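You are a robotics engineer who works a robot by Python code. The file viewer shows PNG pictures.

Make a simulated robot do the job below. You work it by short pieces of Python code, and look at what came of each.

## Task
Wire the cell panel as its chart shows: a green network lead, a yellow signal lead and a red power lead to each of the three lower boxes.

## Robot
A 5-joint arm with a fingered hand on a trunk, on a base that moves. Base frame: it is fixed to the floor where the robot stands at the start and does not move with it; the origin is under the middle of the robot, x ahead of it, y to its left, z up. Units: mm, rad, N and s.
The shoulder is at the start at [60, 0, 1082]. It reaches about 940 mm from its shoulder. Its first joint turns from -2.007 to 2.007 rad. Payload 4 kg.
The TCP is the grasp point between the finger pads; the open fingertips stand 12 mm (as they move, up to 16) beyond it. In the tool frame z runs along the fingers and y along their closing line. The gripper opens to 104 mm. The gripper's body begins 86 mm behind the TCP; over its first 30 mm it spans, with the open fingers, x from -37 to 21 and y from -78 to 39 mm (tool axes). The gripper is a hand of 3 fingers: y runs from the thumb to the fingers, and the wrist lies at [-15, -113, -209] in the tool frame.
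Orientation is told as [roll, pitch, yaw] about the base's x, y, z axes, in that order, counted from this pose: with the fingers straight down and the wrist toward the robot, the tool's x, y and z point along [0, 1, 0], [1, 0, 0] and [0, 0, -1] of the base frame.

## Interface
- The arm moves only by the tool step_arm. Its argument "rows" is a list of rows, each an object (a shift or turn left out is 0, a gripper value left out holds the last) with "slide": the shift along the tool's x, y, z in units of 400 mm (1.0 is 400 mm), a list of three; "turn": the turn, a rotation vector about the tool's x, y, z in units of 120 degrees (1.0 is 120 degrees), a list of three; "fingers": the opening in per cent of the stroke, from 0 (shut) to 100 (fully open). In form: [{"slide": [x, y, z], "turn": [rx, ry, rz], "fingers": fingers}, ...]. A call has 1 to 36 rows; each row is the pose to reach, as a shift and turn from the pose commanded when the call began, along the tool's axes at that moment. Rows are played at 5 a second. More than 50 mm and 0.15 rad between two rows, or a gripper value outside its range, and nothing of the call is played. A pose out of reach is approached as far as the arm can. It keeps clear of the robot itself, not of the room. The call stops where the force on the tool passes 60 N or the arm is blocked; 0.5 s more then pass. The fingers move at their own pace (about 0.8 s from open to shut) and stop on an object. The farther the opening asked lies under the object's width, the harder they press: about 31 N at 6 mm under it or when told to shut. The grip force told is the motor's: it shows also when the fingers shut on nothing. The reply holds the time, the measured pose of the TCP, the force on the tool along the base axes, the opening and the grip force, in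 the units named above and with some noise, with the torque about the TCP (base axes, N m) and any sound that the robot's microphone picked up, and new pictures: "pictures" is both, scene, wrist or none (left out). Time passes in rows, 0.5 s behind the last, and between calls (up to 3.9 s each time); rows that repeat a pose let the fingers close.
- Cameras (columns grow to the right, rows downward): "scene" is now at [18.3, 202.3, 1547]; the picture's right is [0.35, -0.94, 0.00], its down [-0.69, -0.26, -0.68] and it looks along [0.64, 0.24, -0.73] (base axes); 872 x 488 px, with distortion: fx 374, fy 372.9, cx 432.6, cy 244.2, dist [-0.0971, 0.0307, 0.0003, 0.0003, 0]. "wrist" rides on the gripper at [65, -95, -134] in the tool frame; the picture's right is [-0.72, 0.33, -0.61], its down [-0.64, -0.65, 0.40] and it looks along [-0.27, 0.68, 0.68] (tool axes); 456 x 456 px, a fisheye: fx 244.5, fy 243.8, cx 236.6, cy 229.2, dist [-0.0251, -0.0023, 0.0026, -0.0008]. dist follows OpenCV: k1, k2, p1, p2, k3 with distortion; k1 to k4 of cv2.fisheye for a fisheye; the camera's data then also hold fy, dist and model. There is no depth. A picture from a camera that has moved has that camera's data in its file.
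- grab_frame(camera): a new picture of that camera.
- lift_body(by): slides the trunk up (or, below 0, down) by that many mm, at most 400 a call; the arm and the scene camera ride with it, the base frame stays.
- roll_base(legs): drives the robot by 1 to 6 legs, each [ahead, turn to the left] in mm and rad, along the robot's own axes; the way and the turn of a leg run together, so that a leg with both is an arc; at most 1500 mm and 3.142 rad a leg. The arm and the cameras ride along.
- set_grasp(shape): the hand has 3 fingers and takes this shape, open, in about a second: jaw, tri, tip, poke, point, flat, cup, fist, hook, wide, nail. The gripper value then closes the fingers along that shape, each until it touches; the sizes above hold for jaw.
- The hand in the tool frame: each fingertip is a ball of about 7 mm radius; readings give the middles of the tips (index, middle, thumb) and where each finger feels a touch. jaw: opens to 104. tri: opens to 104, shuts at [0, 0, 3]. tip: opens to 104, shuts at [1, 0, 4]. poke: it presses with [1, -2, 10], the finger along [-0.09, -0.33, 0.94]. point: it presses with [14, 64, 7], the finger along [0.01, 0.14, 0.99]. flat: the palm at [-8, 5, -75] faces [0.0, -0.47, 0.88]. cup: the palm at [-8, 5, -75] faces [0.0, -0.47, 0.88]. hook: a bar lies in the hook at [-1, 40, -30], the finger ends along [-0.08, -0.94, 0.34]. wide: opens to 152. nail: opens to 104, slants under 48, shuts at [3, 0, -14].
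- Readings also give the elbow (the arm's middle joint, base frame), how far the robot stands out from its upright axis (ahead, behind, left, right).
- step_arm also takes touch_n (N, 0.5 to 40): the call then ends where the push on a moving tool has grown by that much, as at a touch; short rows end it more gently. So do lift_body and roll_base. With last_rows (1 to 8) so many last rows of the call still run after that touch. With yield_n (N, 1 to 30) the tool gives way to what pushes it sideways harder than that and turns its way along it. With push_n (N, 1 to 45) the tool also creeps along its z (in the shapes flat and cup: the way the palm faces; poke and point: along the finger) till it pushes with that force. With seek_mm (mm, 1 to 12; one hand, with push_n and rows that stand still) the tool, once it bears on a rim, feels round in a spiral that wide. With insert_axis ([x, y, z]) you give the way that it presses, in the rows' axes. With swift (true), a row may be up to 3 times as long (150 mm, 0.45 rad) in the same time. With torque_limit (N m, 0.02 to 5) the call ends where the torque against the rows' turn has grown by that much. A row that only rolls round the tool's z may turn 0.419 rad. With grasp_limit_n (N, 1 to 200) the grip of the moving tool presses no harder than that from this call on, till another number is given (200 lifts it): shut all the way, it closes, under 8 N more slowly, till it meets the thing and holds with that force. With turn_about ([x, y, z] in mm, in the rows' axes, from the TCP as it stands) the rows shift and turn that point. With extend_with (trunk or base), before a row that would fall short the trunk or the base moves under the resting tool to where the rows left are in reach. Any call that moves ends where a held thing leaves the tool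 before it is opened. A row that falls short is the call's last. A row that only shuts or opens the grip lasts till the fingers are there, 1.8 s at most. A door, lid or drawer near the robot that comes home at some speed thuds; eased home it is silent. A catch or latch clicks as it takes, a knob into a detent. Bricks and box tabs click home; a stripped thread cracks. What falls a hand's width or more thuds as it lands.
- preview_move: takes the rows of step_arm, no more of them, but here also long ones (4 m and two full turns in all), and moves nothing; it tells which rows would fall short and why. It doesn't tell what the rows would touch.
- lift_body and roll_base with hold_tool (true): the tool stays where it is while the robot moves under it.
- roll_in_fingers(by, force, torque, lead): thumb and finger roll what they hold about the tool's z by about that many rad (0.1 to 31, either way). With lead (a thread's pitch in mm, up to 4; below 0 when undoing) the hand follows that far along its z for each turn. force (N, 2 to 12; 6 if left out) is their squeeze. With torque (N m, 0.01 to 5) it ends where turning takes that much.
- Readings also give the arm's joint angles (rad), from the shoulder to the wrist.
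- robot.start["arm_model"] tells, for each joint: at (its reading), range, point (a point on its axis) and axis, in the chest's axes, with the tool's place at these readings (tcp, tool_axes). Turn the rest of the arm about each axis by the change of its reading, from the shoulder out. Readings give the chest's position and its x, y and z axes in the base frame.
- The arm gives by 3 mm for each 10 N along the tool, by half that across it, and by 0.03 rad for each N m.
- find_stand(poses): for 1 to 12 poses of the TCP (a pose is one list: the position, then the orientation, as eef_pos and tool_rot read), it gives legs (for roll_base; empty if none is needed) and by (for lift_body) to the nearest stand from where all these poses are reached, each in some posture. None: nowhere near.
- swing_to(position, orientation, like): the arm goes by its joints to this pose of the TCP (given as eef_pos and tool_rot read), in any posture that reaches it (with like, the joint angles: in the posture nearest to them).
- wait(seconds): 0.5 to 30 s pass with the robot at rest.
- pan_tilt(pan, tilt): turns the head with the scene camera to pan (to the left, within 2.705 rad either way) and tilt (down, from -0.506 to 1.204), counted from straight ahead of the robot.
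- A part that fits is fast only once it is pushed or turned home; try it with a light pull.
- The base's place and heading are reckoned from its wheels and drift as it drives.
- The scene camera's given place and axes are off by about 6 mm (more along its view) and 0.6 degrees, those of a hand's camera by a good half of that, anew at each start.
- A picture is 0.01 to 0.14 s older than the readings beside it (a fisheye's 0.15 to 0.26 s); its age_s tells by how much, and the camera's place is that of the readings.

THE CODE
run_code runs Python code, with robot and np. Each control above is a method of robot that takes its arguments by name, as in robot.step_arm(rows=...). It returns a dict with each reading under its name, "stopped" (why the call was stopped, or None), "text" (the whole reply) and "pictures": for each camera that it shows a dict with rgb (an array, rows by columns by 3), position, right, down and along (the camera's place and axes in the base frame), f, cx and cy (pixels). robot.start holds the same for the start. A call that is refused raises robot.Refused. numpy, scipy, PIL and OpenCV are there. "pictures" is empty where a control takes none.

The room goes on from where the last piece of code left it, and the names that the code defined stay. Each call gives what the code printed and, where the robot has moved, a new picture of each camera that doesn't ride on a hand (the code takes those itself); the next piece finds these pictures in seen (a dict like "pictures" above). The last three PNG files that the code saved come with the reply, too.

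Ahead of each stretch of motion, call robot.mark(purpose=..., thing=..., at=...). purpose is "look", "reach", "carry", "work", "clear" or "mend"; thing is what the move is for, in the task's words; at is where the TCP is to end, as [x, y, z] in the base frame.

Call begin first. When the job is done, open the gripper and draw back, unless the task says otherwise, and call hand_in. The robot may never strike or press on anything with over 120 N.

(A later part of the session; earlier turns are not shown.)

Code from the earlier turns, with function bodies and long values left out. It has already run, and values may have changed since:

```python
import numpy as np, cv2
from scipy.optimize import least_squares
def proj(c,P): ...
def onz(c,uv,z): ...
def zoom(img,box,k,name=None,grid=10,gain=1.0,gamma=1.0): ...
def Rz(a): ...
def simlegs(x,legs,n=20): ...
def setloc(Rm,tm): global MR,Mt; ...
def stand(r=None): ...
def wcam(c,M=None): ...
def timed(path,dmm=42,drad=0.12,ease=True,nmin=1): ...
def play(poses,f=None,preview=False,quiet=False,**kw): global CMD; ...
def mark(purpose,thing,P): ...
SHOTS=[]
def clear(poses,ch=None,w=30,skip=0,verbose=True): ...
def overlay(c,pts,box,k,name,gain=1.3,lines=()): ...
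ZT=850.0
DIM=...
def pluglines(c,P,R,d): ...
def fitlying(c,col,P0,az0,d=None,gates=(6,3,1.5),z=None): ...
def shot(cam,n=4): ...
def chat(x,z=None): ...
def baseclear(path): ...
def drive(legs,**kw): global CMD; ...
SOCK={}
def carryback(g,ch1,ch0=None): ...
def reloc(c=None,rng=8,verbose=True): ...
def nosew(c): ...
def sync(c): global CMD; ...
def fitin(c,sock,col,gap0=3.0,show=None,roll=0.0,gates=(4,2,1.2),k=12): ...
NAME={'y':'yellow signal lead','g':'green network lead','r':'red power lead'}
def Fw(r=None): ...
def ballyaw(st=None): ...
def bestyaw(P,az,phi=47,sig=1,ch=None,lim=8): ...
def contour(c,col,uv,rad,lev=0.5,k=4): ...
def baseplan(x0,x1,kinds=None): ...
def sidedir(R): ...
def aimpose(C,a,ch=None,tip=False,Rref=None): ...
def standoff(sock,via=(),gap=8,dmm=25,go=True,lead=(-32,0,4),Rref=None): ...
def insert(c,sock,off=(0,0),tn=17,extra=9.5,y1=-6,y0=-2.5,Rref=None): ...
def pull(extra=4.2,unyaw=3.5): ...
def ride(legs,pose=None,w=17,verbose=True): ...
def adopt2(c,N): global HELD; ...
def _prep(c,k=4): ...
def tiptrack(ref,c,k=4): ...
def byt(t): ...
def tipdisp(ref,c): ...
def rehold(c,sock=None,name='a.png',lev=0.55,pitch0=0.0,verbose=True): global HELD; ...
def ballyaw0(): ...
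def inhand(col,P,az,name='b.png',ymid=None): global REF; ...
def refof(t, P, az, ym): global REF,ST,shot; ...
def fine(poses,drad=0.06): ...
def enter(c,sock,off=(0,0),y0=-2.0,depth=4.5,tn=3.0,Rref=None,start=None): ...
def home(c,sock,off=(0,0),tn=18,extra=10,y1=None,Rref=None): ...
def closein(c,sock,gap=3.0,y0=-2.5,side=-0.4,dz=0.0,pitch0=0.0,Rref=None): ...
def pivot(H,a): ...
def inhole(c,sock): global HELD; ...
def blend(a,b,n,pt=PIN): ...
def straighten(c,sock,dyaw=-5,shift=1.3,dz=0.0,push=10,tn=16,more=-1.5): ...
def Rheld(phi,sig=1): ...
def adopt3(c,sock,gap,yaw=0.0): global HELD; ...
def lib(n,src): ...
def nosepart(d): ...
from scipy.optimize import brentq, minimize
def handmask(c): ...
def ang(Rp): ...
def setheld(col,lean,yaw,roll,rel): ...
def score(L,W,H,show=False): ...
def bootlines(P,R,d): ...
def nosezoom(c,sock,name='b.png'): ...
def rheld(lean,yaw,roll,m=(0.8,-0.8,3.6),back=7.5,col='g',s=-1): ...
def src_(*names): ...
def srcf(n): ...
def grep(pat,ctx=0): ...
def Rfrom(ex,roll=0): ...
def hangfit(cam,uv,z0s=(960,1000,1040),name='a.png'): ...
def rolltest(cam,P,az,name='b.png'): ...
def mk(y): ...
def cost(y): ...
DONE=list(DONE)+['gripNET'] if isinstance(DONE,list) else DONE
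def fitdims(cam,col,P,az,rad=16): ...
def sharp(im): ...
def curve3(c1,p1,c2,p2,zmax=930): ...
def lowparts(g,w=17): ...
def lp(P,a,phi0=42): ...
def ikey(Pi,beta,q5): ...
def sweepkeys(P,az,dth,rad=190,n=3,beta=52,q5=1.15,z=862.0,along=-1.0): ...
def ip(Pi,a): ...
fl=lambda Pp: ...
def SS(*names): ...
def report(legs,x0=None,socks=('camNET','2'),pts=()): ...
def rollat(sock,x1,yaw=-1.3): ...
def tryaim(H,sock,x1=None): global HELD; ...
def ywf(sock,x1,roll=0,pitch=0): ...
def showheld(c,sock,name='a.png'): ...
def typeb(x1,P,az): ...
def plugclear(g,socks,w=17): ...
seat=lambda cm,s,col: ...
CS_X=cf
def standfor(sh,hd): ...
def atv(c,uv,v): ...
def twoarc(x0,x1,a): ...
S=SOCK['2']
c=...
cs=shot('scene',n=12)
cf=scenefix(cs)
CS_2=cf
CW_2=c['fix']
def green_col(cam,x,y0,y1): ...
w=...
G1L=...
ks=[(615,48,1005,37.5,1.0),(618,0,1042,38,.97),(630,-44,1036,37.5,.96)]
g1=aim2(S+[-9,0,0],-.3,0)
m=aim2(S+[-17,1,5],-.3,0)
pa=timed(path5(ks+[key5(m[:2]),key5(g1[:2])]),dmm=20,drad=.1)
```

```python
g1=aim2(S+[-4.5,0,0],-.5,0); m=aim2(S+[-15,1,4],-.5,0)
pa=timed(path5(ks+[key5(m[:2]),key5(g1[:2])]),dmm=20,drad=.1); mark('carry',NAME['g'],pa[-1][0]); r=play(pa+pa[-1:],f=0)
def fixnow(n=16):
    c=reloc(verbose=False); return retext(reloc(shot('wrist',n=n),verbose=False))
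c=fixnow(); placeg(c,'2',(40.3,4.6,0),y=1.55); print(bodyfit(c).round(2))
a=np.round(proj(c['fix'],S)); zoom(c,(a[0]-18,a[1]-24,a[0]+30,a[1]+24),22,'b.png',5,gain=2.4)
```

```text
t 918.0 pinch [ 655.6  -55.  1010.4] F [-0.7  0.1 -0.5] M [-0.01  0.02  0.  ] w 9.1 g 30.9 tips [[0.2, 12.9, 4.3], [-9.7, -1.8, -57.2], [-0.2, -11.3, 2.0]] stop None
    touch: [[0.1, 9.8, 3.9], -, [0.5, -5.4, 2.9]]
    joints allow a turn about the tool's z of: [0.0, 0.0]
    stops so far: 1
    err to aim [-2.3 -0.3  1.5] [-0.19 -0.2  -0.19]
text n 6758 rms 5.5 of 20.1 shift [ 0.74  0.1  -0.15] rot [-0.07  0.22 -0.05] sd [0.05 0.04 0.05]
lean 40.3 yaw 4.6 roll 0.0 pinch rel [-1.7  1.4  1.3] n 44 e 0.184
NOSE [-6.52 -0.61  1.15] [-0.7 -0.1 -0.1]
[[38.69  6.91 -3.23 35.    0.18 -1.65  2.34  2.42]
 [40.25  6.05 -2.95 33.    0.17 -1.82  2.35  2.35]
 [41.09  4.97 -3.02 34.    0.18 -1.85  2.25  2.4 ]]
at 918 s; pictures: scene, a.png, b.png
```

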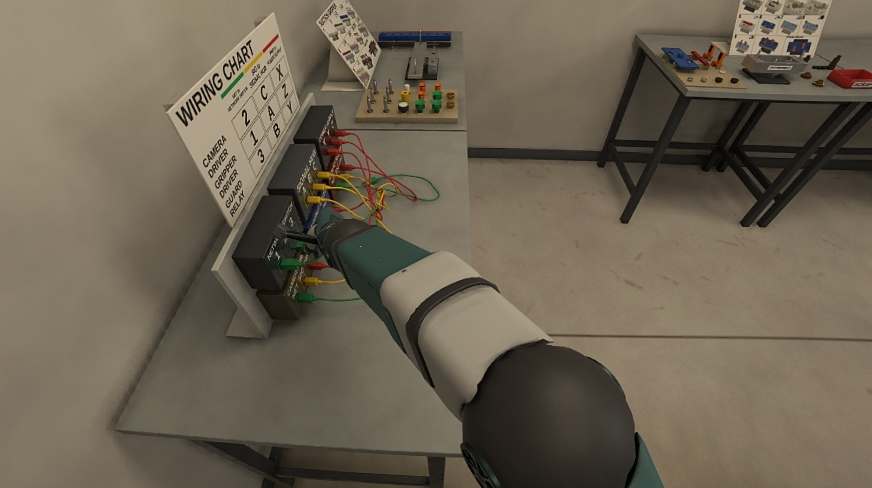

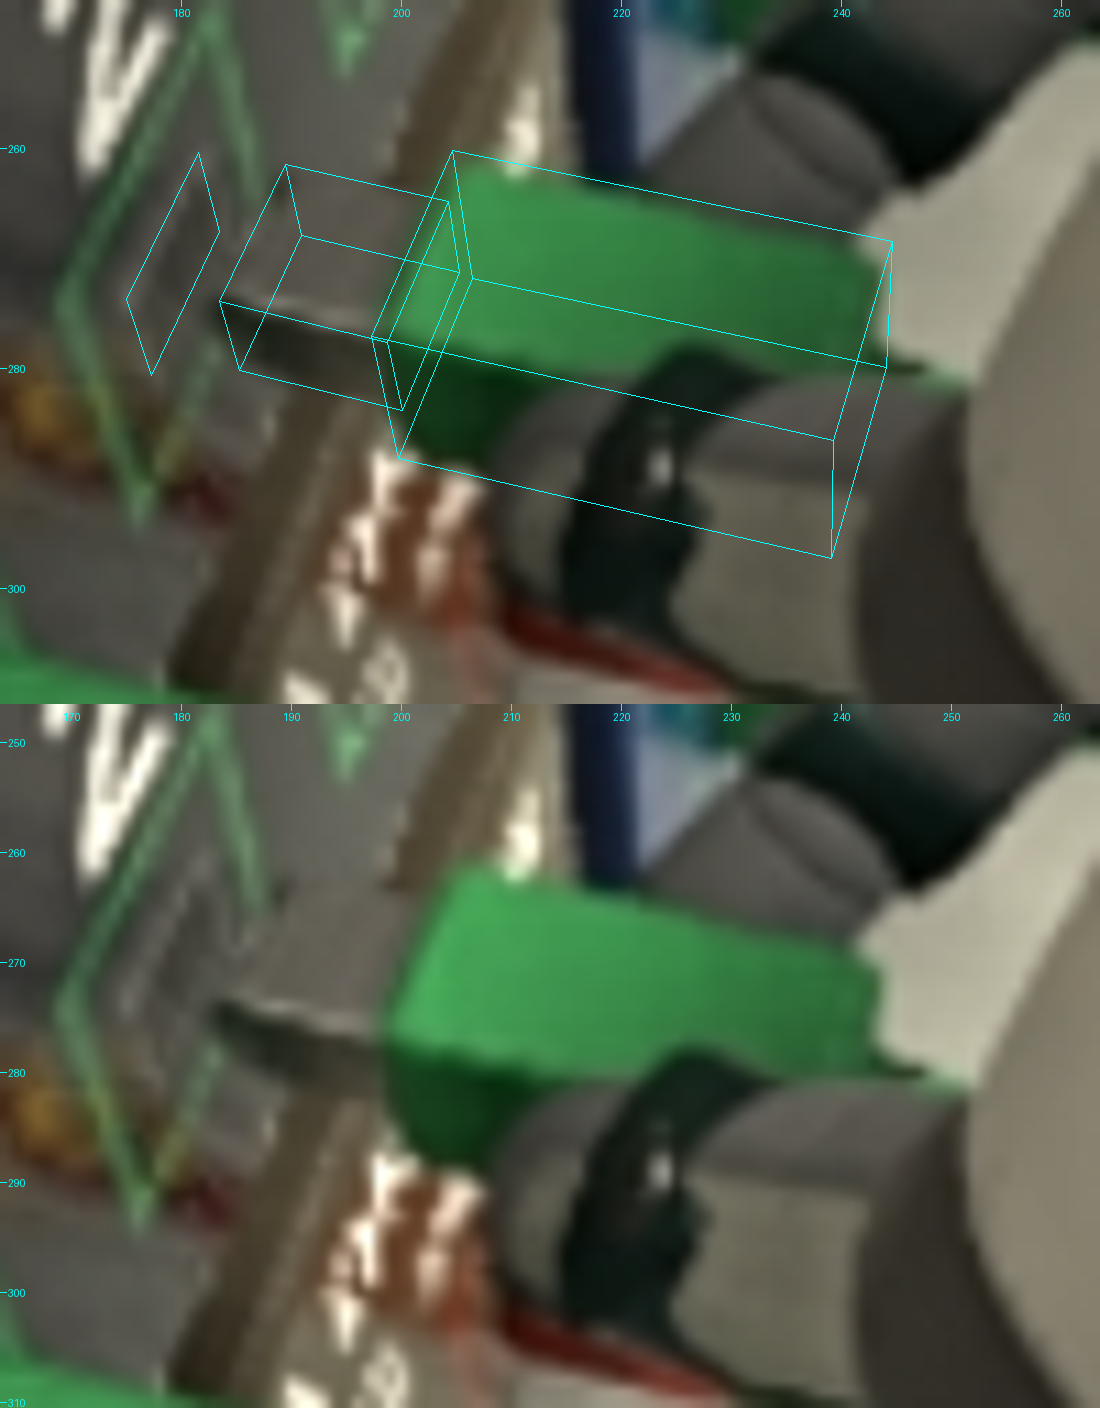

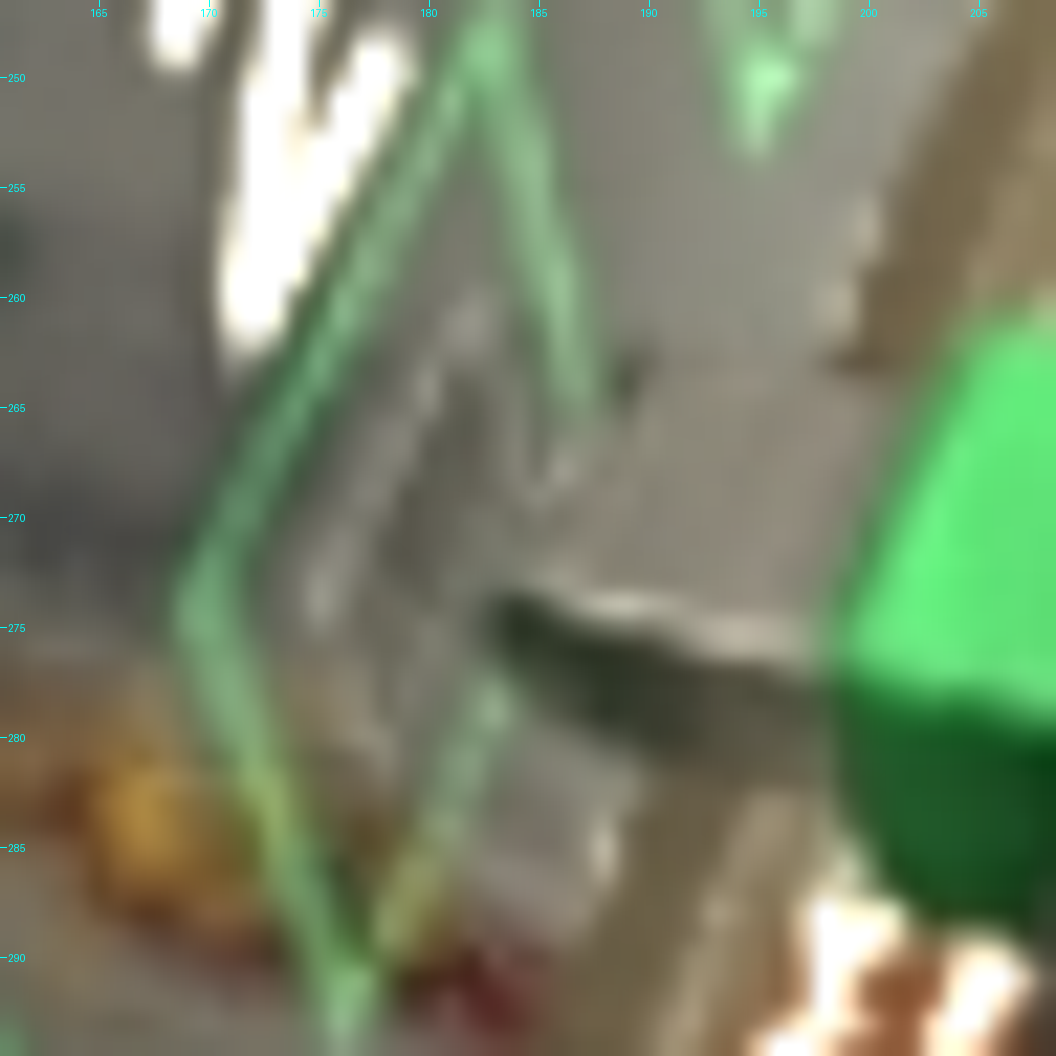

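```python
nudge(c,[(1.0,.4,-.3,0),(2.6,.8,-.7,0),(4.2,.8,-.8,0)],tn=4,hold=1)
c=fixnow(); placeg(c,'2',(40.3,4.6,0),y=1.75)
a=np.round(proj(c['fix'],S)); zoom(c,(a[0]-18,a[1]-24,a[0]+30,a[1]+24),22,'b.png',5,gain=2.4)
```

```text
hand turns [ 0.1 -0.2  0.3]
t 919.4 pinch [ 660.1  -55.9 1008.3] F [ 0.3  0.  -0.4] M [-0.01 -0.01  0.01] w 9.1 g 31.4 tips [[0.2, 12.9, 4.3], [-9.7, -1.8, -57.2], [-0.2, -11.3, 2.0]] stop None
    touch: [[-0.1, 10.0, 4.5], -, [0.6, -5.8, 2.9]]
    joints allow a turn about the tool's z of: [0.0, 0.0]
    stops so far: 1
    err to aim [-0.2 -1.5 -0.5] [ 0.03 -0.08 -0.21]
text n 6663 rms 5.4 of 19.7 shift [ 0.79 -0.06 -0.07] rot [ 0.01  0.22 -0.06] sd [0.05 0.04 0.05]
lean 40.3 yaw 4.6 roll 0.0 pinch rel [-1.3  1.4  1.2] n 50 e 0.178
NOSE [-2.68 -0.32 -0.5 ] [-0.5 -0.   0.1]
at 920 s; pictures: scene, a.png, b.png
```

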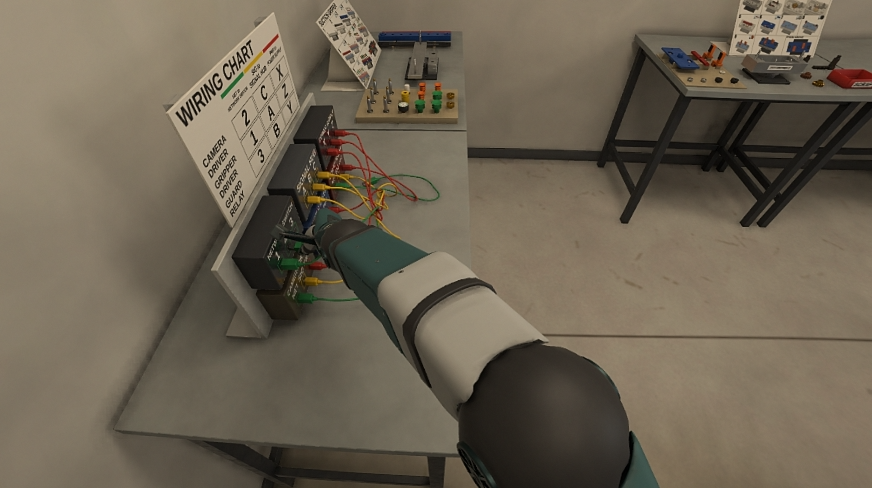

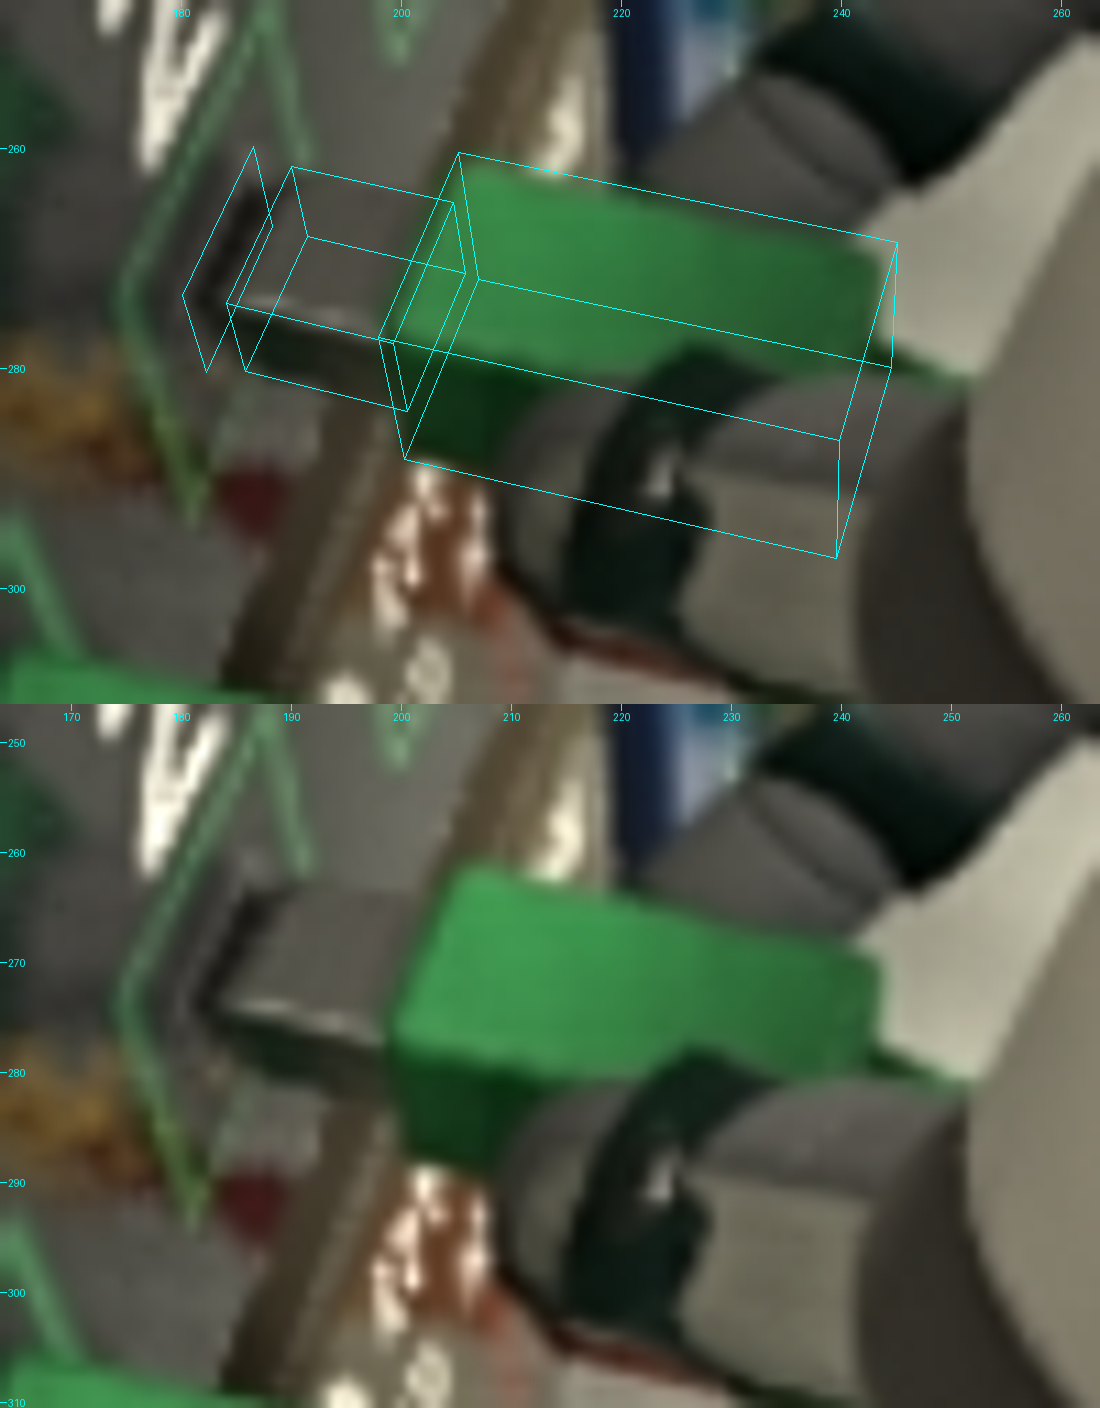

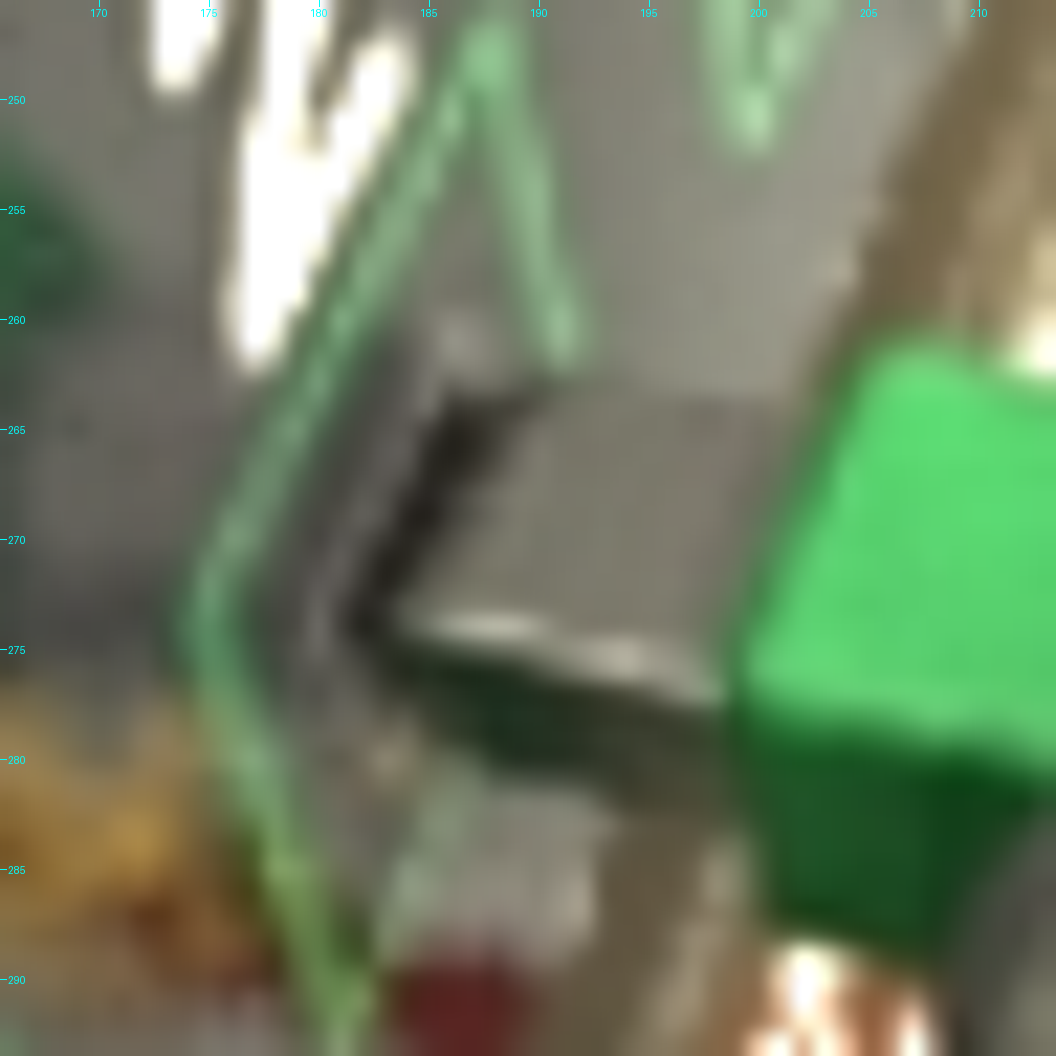

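```python
mark('work',NAME['g'],S+[-17,0,3])
nudge(c,[(.4,.25,.3,0),(1.0,.35,.5,0),(1.9,.35,.5,0),(2.8,.35,.5,0),(3.7,.4,.5,0),(4.6,.6,.5,0),(5.5,.9,.5,0),(6.3,1.2,.5,0)],tn=4,hold=1)
c=fixnow(); n,Rp=nosew(c); print('nose if unmoved',(n-S).round(2),ang(Rp),Fw().round(1)); fitin(c,'2',depth=max((n-S)[0]-.7,.5),adopt=False)
a=np.round(proj(c['fix'],S)); zoom(c,(a[0]-18,a[1]-24,a[0]+30,a[1]+24),22,'b.png',5,gain=2.4)
```

```text
hand turns [ 0.1 -0.2  0.3]
t 922.0 pinch [ 664.4  -54.9 1009.2] F [-0.9 -0.6 -0.8] M [-0.02 -0.01 -0.02] w 9.1 g 30.7 tips [[0.2, 12.9, 4.3], [-9.7, -1.8, -57.2], [-0.2, -11.3, 2.0]] stop stopped in row 9: the force on the tool changed by as much as was asked; the commanded pose now lies on the row's line, as far along as the tool got
    touch: [[0.1, 10.6, 3.6], -, [-0.2, -6.8, 2.8]]
    joints allow a turn about the tool's z of: [0.0, 0.0]
    stops so far: 1
    stopped in row 9: the force on the tool changed by as much as was asked; the commanded pose now lies on the row's line, as far along as the tool got
    err to aim [-2.1 -1.3  0.6] [-0.08 -0.28 -0.27]
text n 6313 rms 5.4 of 18.8 shift [ 0.53 -0.33  0.61] rot [0.13 0.26 0.04] sd [0.05 0.04 0.05]
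nose if unmoved [ 2.34 -0.19 -0.03] [-0.3  0.1  0.2] [-0.9 -0.6 -0.8]
2 nose [ 2.8 -0.1  0. ] gap 9.0 yaw,pitch,roll [2.3 5.1 2.1] n 31 e 0.11 | lean 40.3 yaw 4.6 roll 0.0 pinch rel [-1.4  1.8  1.7]
at 922 s; pictures: scene, a.png, b.png
```

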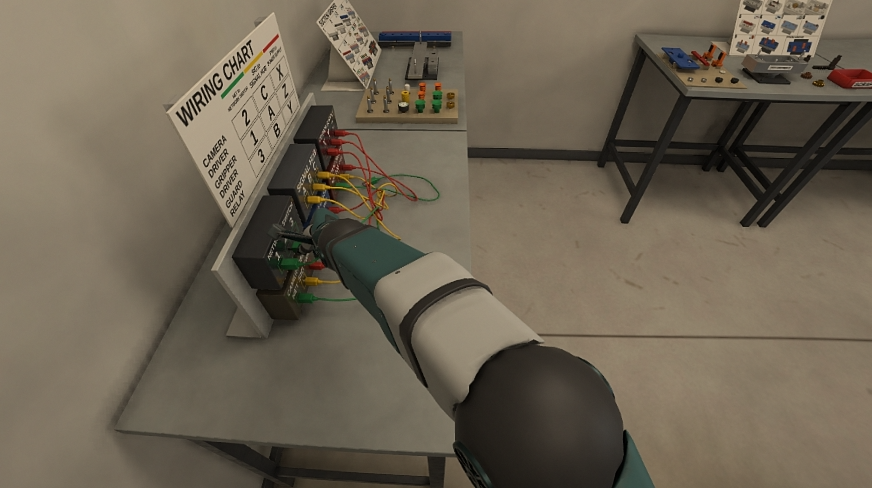

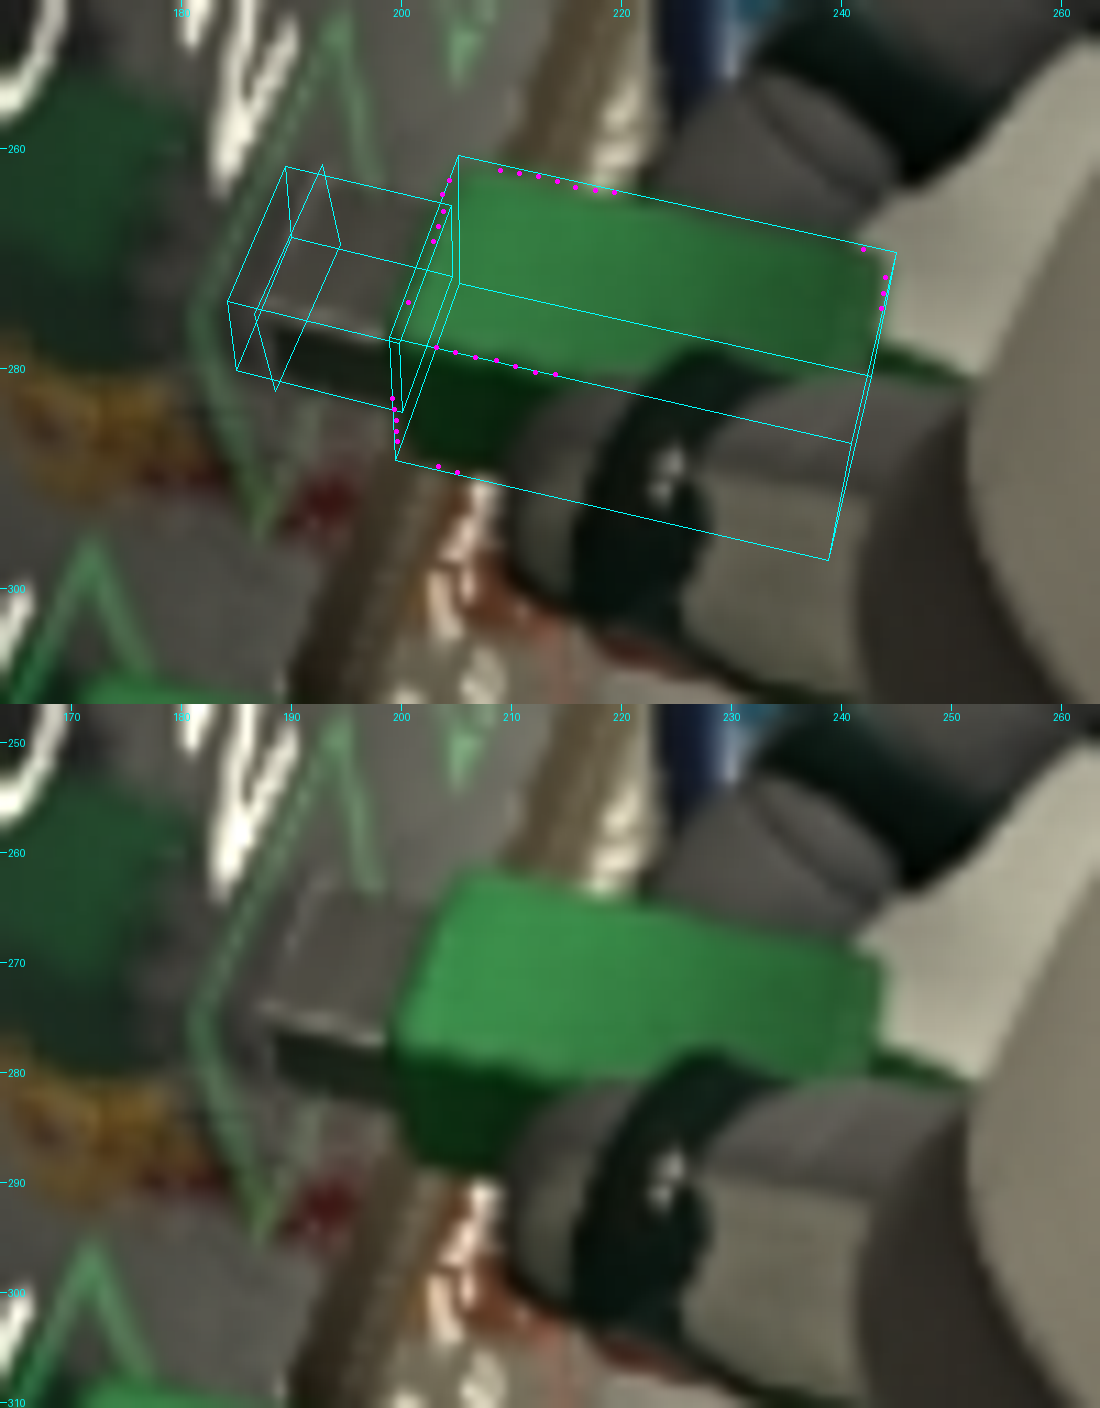

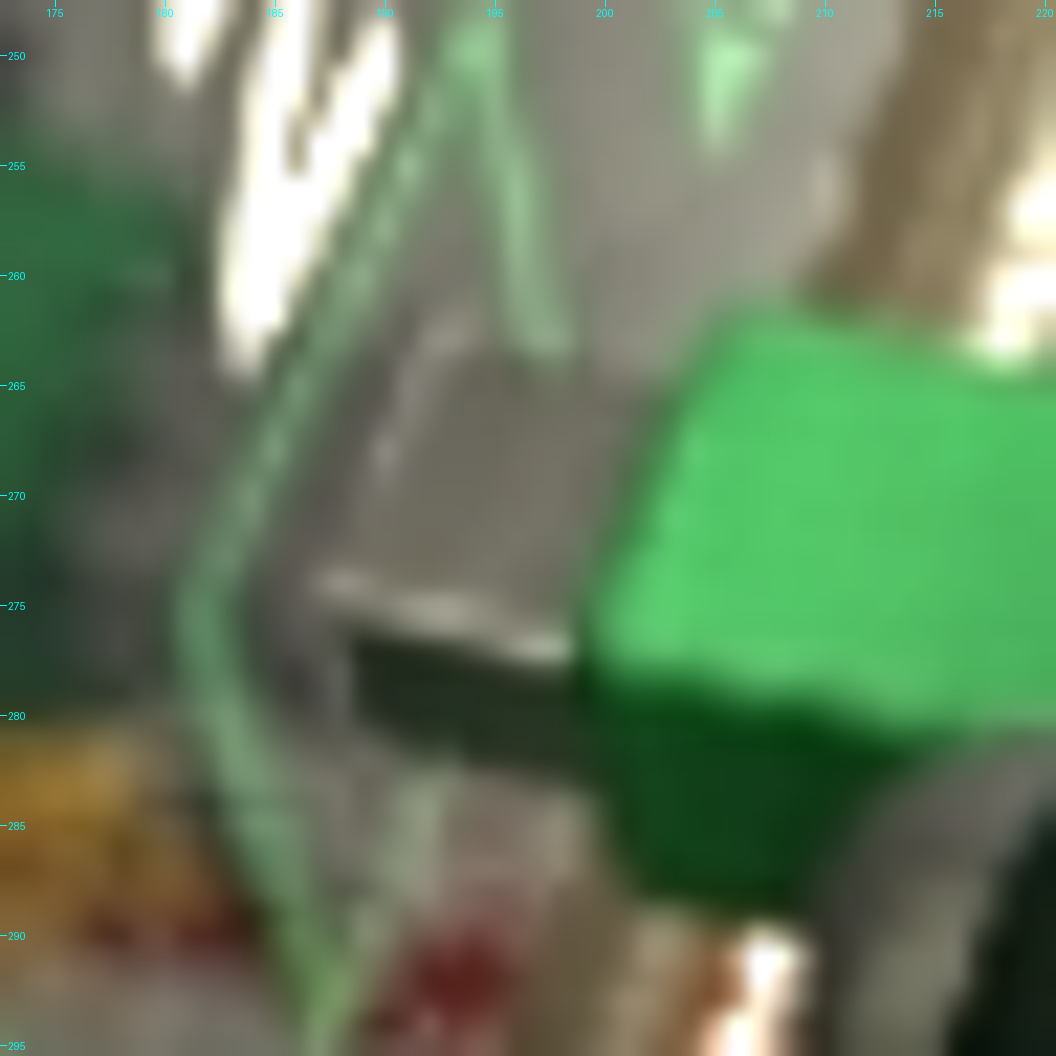

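```python
ok=nudge(c,[(.5,.3,0,0),(1.5,.7,.05,0),(2.6,1.1,.1,0),(3.7,1.3,.1,0),(4.9,1.3,.1,0),(6.2,1.3,.1,0),(7.6,1.3,.2,.7),(9,1.4,.3,1.5),(10.5,1.5,.3,2.2),(12,1.5,.3,2.6),(13.5,1.5,.3,2.6),(15,1.5,.3,2.6),(16.5,1.5,.3,2.6)],tn=16); print(ok)
if ok: tug(unroll=2.5,want=4.5)
c=fixnow(12); n,Rp=nosew(c); print('nose if unmoved',(n-S).round(2),ang(Rp),Fw().round(1)); fitin(c,'2',depth=11.5 if ok else (n-S)[0]-.7,adopt=False)
```

```text
hand turns [ 1.5 -2.1 -0.9]
t 925.0 pinch [ 677.3  -53.3 1011.3] F [-13.5  -4.8  -1.3] M [ 0.01  0.09 -0.1 ] w 8.7 g 31.1 tips [[0.2, 12.9, 4.3], [-9.7, -1.8, -57.2], [-1.5, -10.5, 2.2]] stop None
    touch: [[0.0, 10.2, 4.3], -, [-1.2, -6.1, 2.2]]
    joints allow a turn about the tool's z of: [0.0, 0.0]
    heard: snap
    stops so far: 1
    err to aim [-4.4 -0.   2.5] [ 0.05 -0.28 -0.37]
True
t 926.4 pinch [ 673.4  -53.1 1008.8] F [ 5.5 -3.4 -2.2] M [ 0.    0.05 -0.02] w 8.3 g 31.3 tips [[1.6, 13.3, 3.7], [-9.7, -1.8, -57.2], [1.3, -10.3, 3.0]] stop None
    touch: [[1.0, 10.5, 3.5], -, [1.0, -6.7, 3.1]]
    joints allow a turn about the tool's z of: [0.0, 0.0]
    stops so far: 1
    err to aim [ 7.5  1.2 -2.3] [-0.02 -0.17  0.25]
pull [ 5.5 -3.4 -2.2]
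text n 5405 rms 5.5 of 18.0 shift [ 0.24  0.14 -0.23] rot [-0.07 -0.01 -0.14] sd [0.05 0.05 0.06]
nose if unmoved [10.43  0.14 -0.05] [-0.3  0.6  0.4] [ 5.5 -3.4 -2.2]
2 nose [12.  -0.1  0.1] gap -0.2 yaw,pitch,roll [-1.   1.5  1.8] n 22 e 0.06 | lean 40.3 yaw 4.6 roll 0.0 pinch rel [-1.4  1.8  1.7]
at 926 s; pictures: scene, a.png
```

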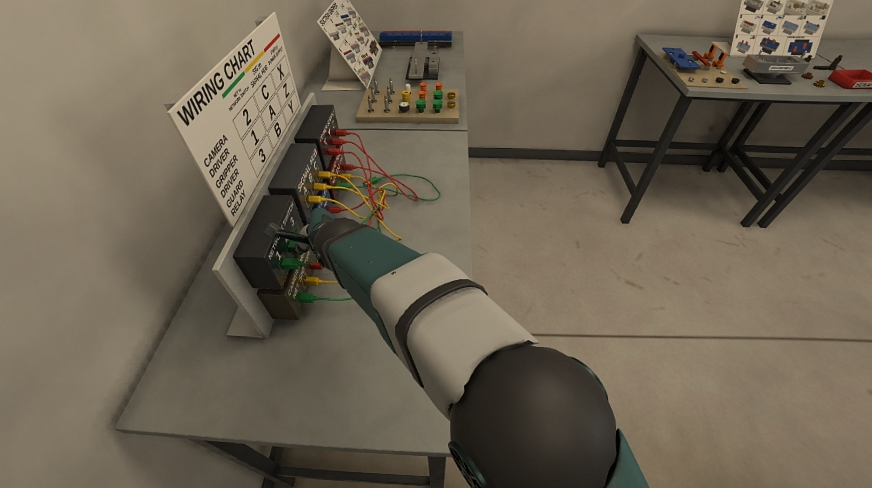

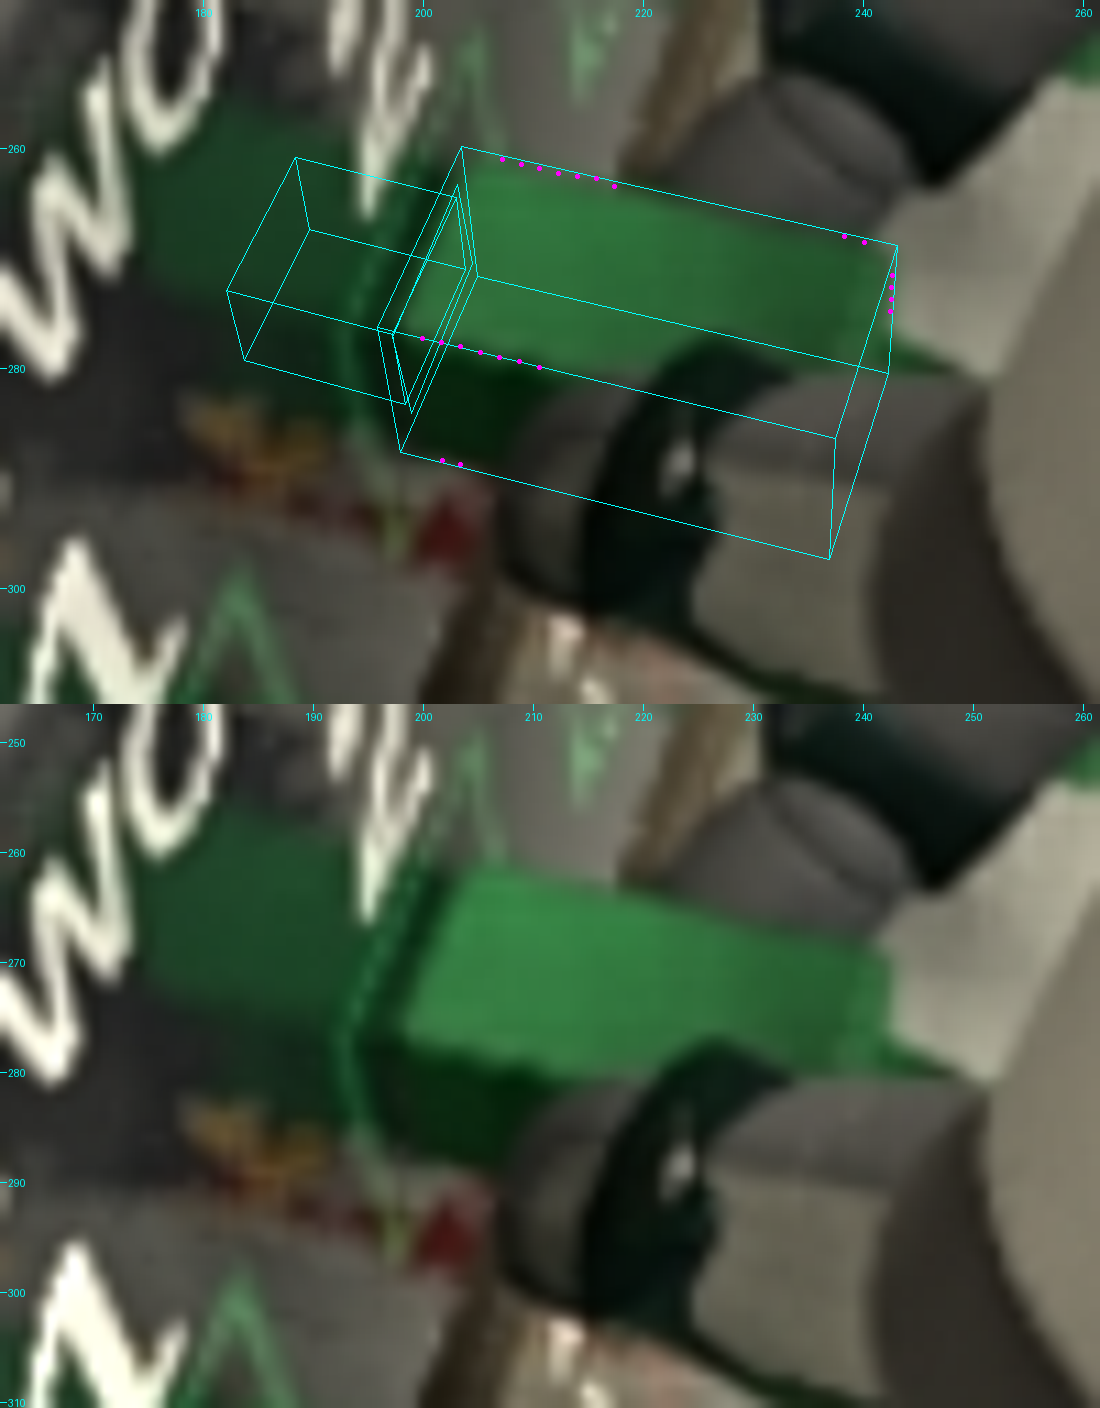

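```python
DONE.append('2'); C2=c
sR=[s for s in SHOTS if s['model']!='fisheye' and abs(s['st']['clock']-868.2)<.5][-1]; w_=wcam(sR,sR['M']); 
M0=(MR.copy(),Mt.copy()); setloc(*sR['M']); CS_R2=scenefix(sR,'guardSIG'); setloc(*M0)
P=onz(CS_R2,(446,311),ZT+8); P,a,K,e=fitlying(CS_R2,'g',P,np.radians(38),gates=(3,2,1)); print(P.round(1),np.degrees(a).round(1),len(K),e)
print('G2 cable',[onz(CS_R2,uv,ZT+2).round().tolist()[:2] for uv in ((461,320),(470,328),(478,338),(483,350),(487,364),(488,374))])
R3L=stereo(CS_R2,[(447,283),(451,293),(455,305),(457,315),(457.5,325),(457.5,338),(457,346)],CS_X,[(597,206),(604,214),(611,223),(617,233),(622,243),(626,256),(628.5,268),(626,277)]); print(R3L.round(1))
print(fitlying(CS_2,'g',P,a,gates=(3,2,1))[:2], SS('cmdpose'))
overlay(CS_R2,[],(395,260,500,380),14,'a.png',gain=1.7,lines=pluglines(CS_R2,P,Rz(a),DIM['g']))
```

```text
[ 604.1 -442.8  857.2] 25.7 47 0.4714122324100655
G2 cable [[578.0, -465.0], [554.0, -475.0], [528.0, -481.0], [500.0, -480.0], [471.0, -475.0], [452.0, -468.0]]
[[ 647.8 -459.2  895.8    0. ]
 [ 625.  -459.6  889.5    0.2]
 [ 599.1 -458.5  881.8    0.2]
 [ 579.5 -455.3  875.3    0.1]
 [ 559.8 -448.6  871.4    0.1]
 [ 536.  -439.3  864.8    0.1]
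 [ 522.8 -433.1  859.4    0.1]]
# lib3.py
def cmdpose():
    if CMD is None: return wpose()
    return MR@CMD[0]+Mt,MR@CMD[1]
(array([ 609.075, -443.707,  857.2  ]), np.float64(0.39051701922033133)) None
at 926 s; pictures: a.png
```

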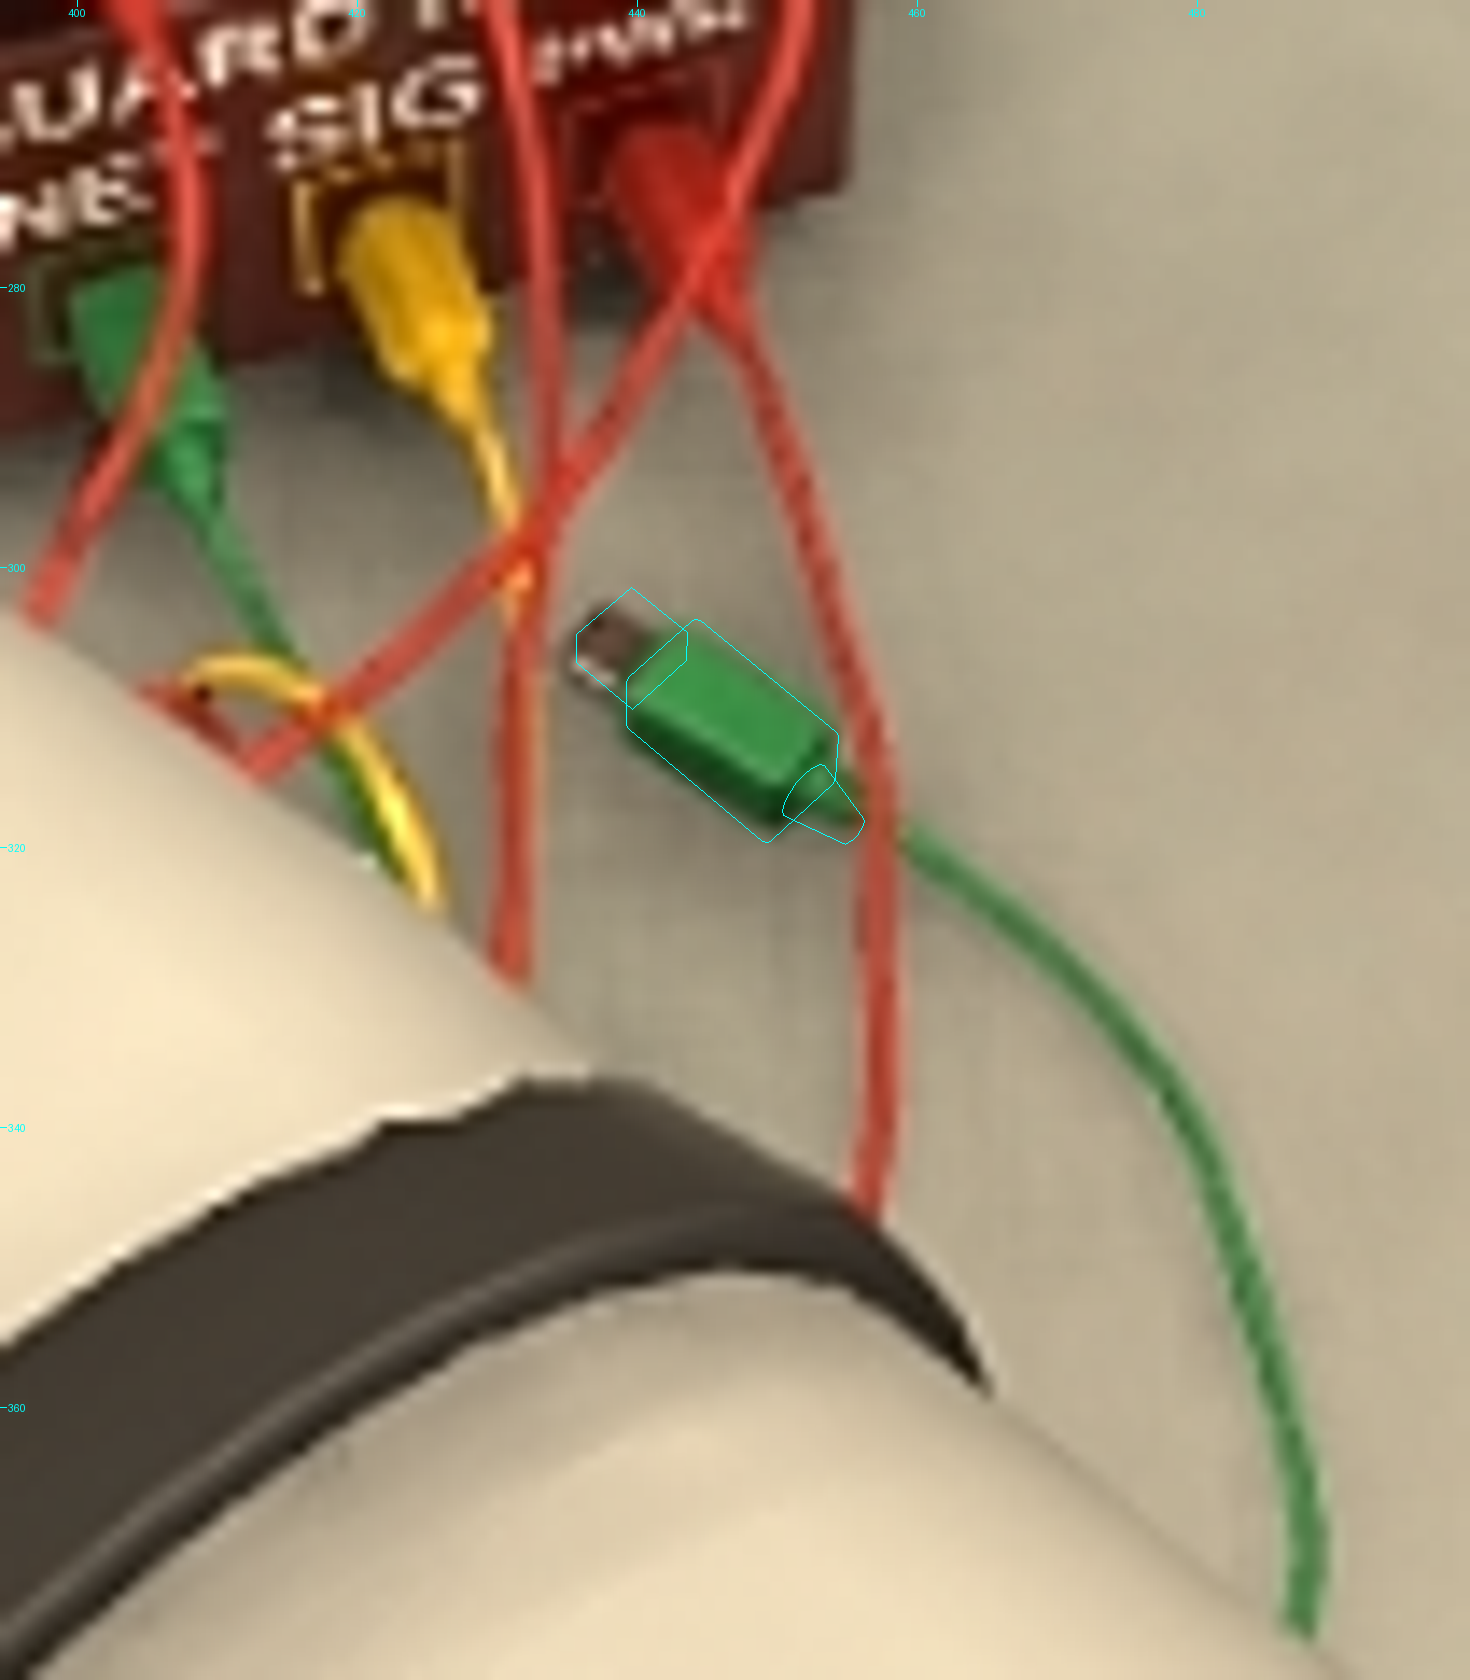

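```python
n_,b_=onz(CS_R2,(438.2,305.7),ZT+7.2),onz(CS_R2,(456,316.8),ZT+7.2); G2AZ=np.degrees(np.arctan2(*(n_-b_)[[1,0]])); G2P=(n_*.545+b_*.455); G2P[2]=859.7; print(G2P.round(1),G2AZ)
x0=stand(); S=SOCK['3']
for D in (700,740,780):
  for hd in (-92,-98):
    f=lambda a:levelaz(G2P,30,42,1,chat(standfor(G2P[:2]-D*dirn(a,0)[:2],hd)))-(G2AZ-3.5); a=brentq(f,-30,5); x1=standfor(G2P[:2]-D*dirn(a,0)[:2],hd)
    L=legs2(x1); pth=simlegs(x0,L); ch=chat(x1); g=flatpose(G2P-dirn(G2AZ,0)*135+[0,0,170],42,30,1,ch); g0=carryback(g[:2],ch,chat(x0))
    print(D,hd,x1.round(2),np.round(L,2).tolist(),baseclear(pth),'start',key5(g0).round(2),'path',[carryback(g0,chat(x0),chat(x))[0].round()[:2].tolist() for x in pth[8::8]])
```

```text
[ 606.7 -442.5  859.7] 33.79606463351555
700 -92 [ -67.9  -203.33   -1.61] [[112.53, 0.3], [747.87, 0.54]] {'legL': 4, 'barL': 25, 'edge': 269} start [ 367.55  -44.14 1029.7    36.4     0.98] path [[407.0, -53.0], [450.0, -57.0], [456.0, -149.0], [454.0, -336.0], [492.0, -518.0]]
700 -98 [ -61.64 -203.87   -1.71] [[152.64, 0.44], [700.38, 0.3]] {'legL': -11, 'barL': 11, 'edge': 255} start [ 428.32  -21.6  1029.7    36.4     0.98] path [[486.0, -19.0], [545.0, -7.0], [545.0, -99.0], [506.0, -307.0], [492.0, -518.0]]
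740 -92 [-105.98 -190.88   -1.61] [[79.41, 0.18], [786.47, 0.67]] {'legL': 18, 'barL': 39, 'edge': 284} start [ 383.53  -80.87 1029.7    36.4     0.98] path [[404.0, -88.0], [427.0, -96.0], [427.0, -184.0], [437.0, -355.0], [492.0, -518.0]]
740 -98 [ -99.72 -191.43   -1.71] [[129.17, 0.33], [727.1, 0.41]] {'legL': 4, 'barL': 25, 'edge': 270} start [ 448.05  -56.47 1029.7    36.4     0.98] path [[490.0, -57.0], [534.0, -53.0], [528.0, -140.0], [494.0, -328.0], [492.0, -518.0]]
780 -92 [-144.05 -178.44   -1.61] [[9.52, 0.01], [865.15, 0.83]] {'legL': 32, 'barL': 51, 'edge': 298} start [ 399.51 -117.6  1029.7    36.4     0.98] path [[398.0, -118.0], [399.0, -119.0], [391.0, -204.0], [415.0, -369.0], [492.0, -518.0]]
780 -98 [-137.79 -178.99   -1.71] [[97.28, 0.21], [765.16, 0.53]] {'legL': 18, 'barL': 38, 'edge': 283} start [ 467.78  -91.33 1029.7    36.4     0.98] path [[491.0, -95.0], [518.0, -97.0], [505.0, -179.0], [480.0, -348.0], [492.0, -518.0]]
at 926 s; pictures: none, as the robot has not moved
```

```python
G2AZ=34.5; D=775
def st2(hd):
    f=lambda a:levelaz(G2P,30,42,1,chat(standfor(G2P[:2]-D*dirn(a,0)[:2],hd)))-(G2AZ-3.5); return standfor(G2P[:2]-D*dirn(brentq(f,-30,5),0)[:2],hd)
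x1=st2(-93); s=least_squares(lambda y:(simlegs(x0,[[y[0]*100,y[1]]],10)[-1]-x1)*[.01,.01,.3],[8.7,.8]); LEG=[[s.x[0]*100,s.x[1]]]; x1=simlegs(x0,LEG)[-1]
ch=chat(x1); g=flatpose(G2P-dirn(G2AZ,0)*140+[0,0,170],42,30,1,ch); g0=carryback(g[:2],ch,chat(x0)); print(LEG,x1,levelaz(G2P,30,42,1,ch),key5(g0).round(2))
keys=[(540,-82,1068,37,.97),tuple(key5(g0))]; c=C2; sync(c); pa=letoff(keys,go=False)
print([plugclear(q,['1','2'],w=27) for q in pa[:4]],[leadclear(q,G1L,27,False) for q in pa]); ge,xe,wv=ride(LEG,pa[-1],w=27)
assert wv>40 and baseclear(simlegs(x0,LEG))['legL']>20
r=letoff(keys)
cs=shot('scene',n=16); CS_3=scenefix(cs); zoom(CS_3,(260,110,460,380),7,'a.png',20,gain=1.6)
mark('reach',NAME['g'],G2P); r=drive(LEG)
c=reloc(rng=25); c=reloc(); print(stand()); zoom(c,(0,0,456,456),3,'b.png',50,gain=1.4)
```

```text
[[np.float64(885.3844793819453), np.float64(0.8677776731534986)]] [-140.668 -189.03    -1.583] 30.935857389945003 [ 383.87 -112.2  1029.7    36.4     0.98]
clear {'boxes': (33.5, 0, 1)} qmargin 0.47 reach 0.835
10 rows
[{'1': (6.3, 1), '2': (4.3, 0)}, {'1': (25.2, 1), '2': (24.5, 0)}, {'1': (52.3, 1), '2': (50.7, 1)}, {'1': (86.2, 1), '2': (79.0, 1)}] [(17.7, 3), (26.0, 1), (43.9, 1), (68.1, 1), (94.6, 1), (120.4, 1), (144.6, 1), (168.2, 1), (185.8, 1), (193.7, 1)]
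ride {} tool ends [ 489. -523. 1032.] stand [-141. -189.] -90.7 {'legL': 32, 'barL': 52, 'edge': 299}
clear {'boxes': (33.5, 0, 1)} qmargin 0.47 reach 0.835
10 rows
t 930.5 pinch [ 380.4 -112.  1032.2] F [ 0.5 -0.4  0.1] M [0.01 0.   0.01] w 29.1 g 0.1 tips [[0.5, 21.8, 4.8], [-9.1, -4.0, -46.9], [0.6, -22.8, 2.8]] stop None
    joints allow a turn about the tool's z of: [0.0, 0.0]
    stops so far: 1
    err to aim [-3.4  0.2  2.5] [ 0.1  -0.05 -0.14]
t 934.9 pinch [ 457.8 -524.8 1031.4] F [ 1.  -0.2  0. ] M [ 0.02 -0.04 -0.01] w 29.1 g 0.0 tips [[0.5, 21.8, 4.8], [-9.1, -4.0, -46.9], [0.6, -22.8, 2.8]] stop None
    stops so far: 1
    cut short: leg 1
stand [-151.037 -151.767   -1.653] wanted [-144.198 -188.386   -1.585]
panel n 60 med px 0.06 shift [1.4 2.7 0.6] rot [-0.09  0.03  0.55] sd [1.05 2.3  0.66]
panel n 60 med px 0.07 shift [ 0.1 -0.1 -0.1] rot [-0.08  0.03  0.05] sd [1.07 2.23 0.66]
[-152.848 -155.236   -1.643]
at 935 s; pictures: scene, a.png, b.png
```

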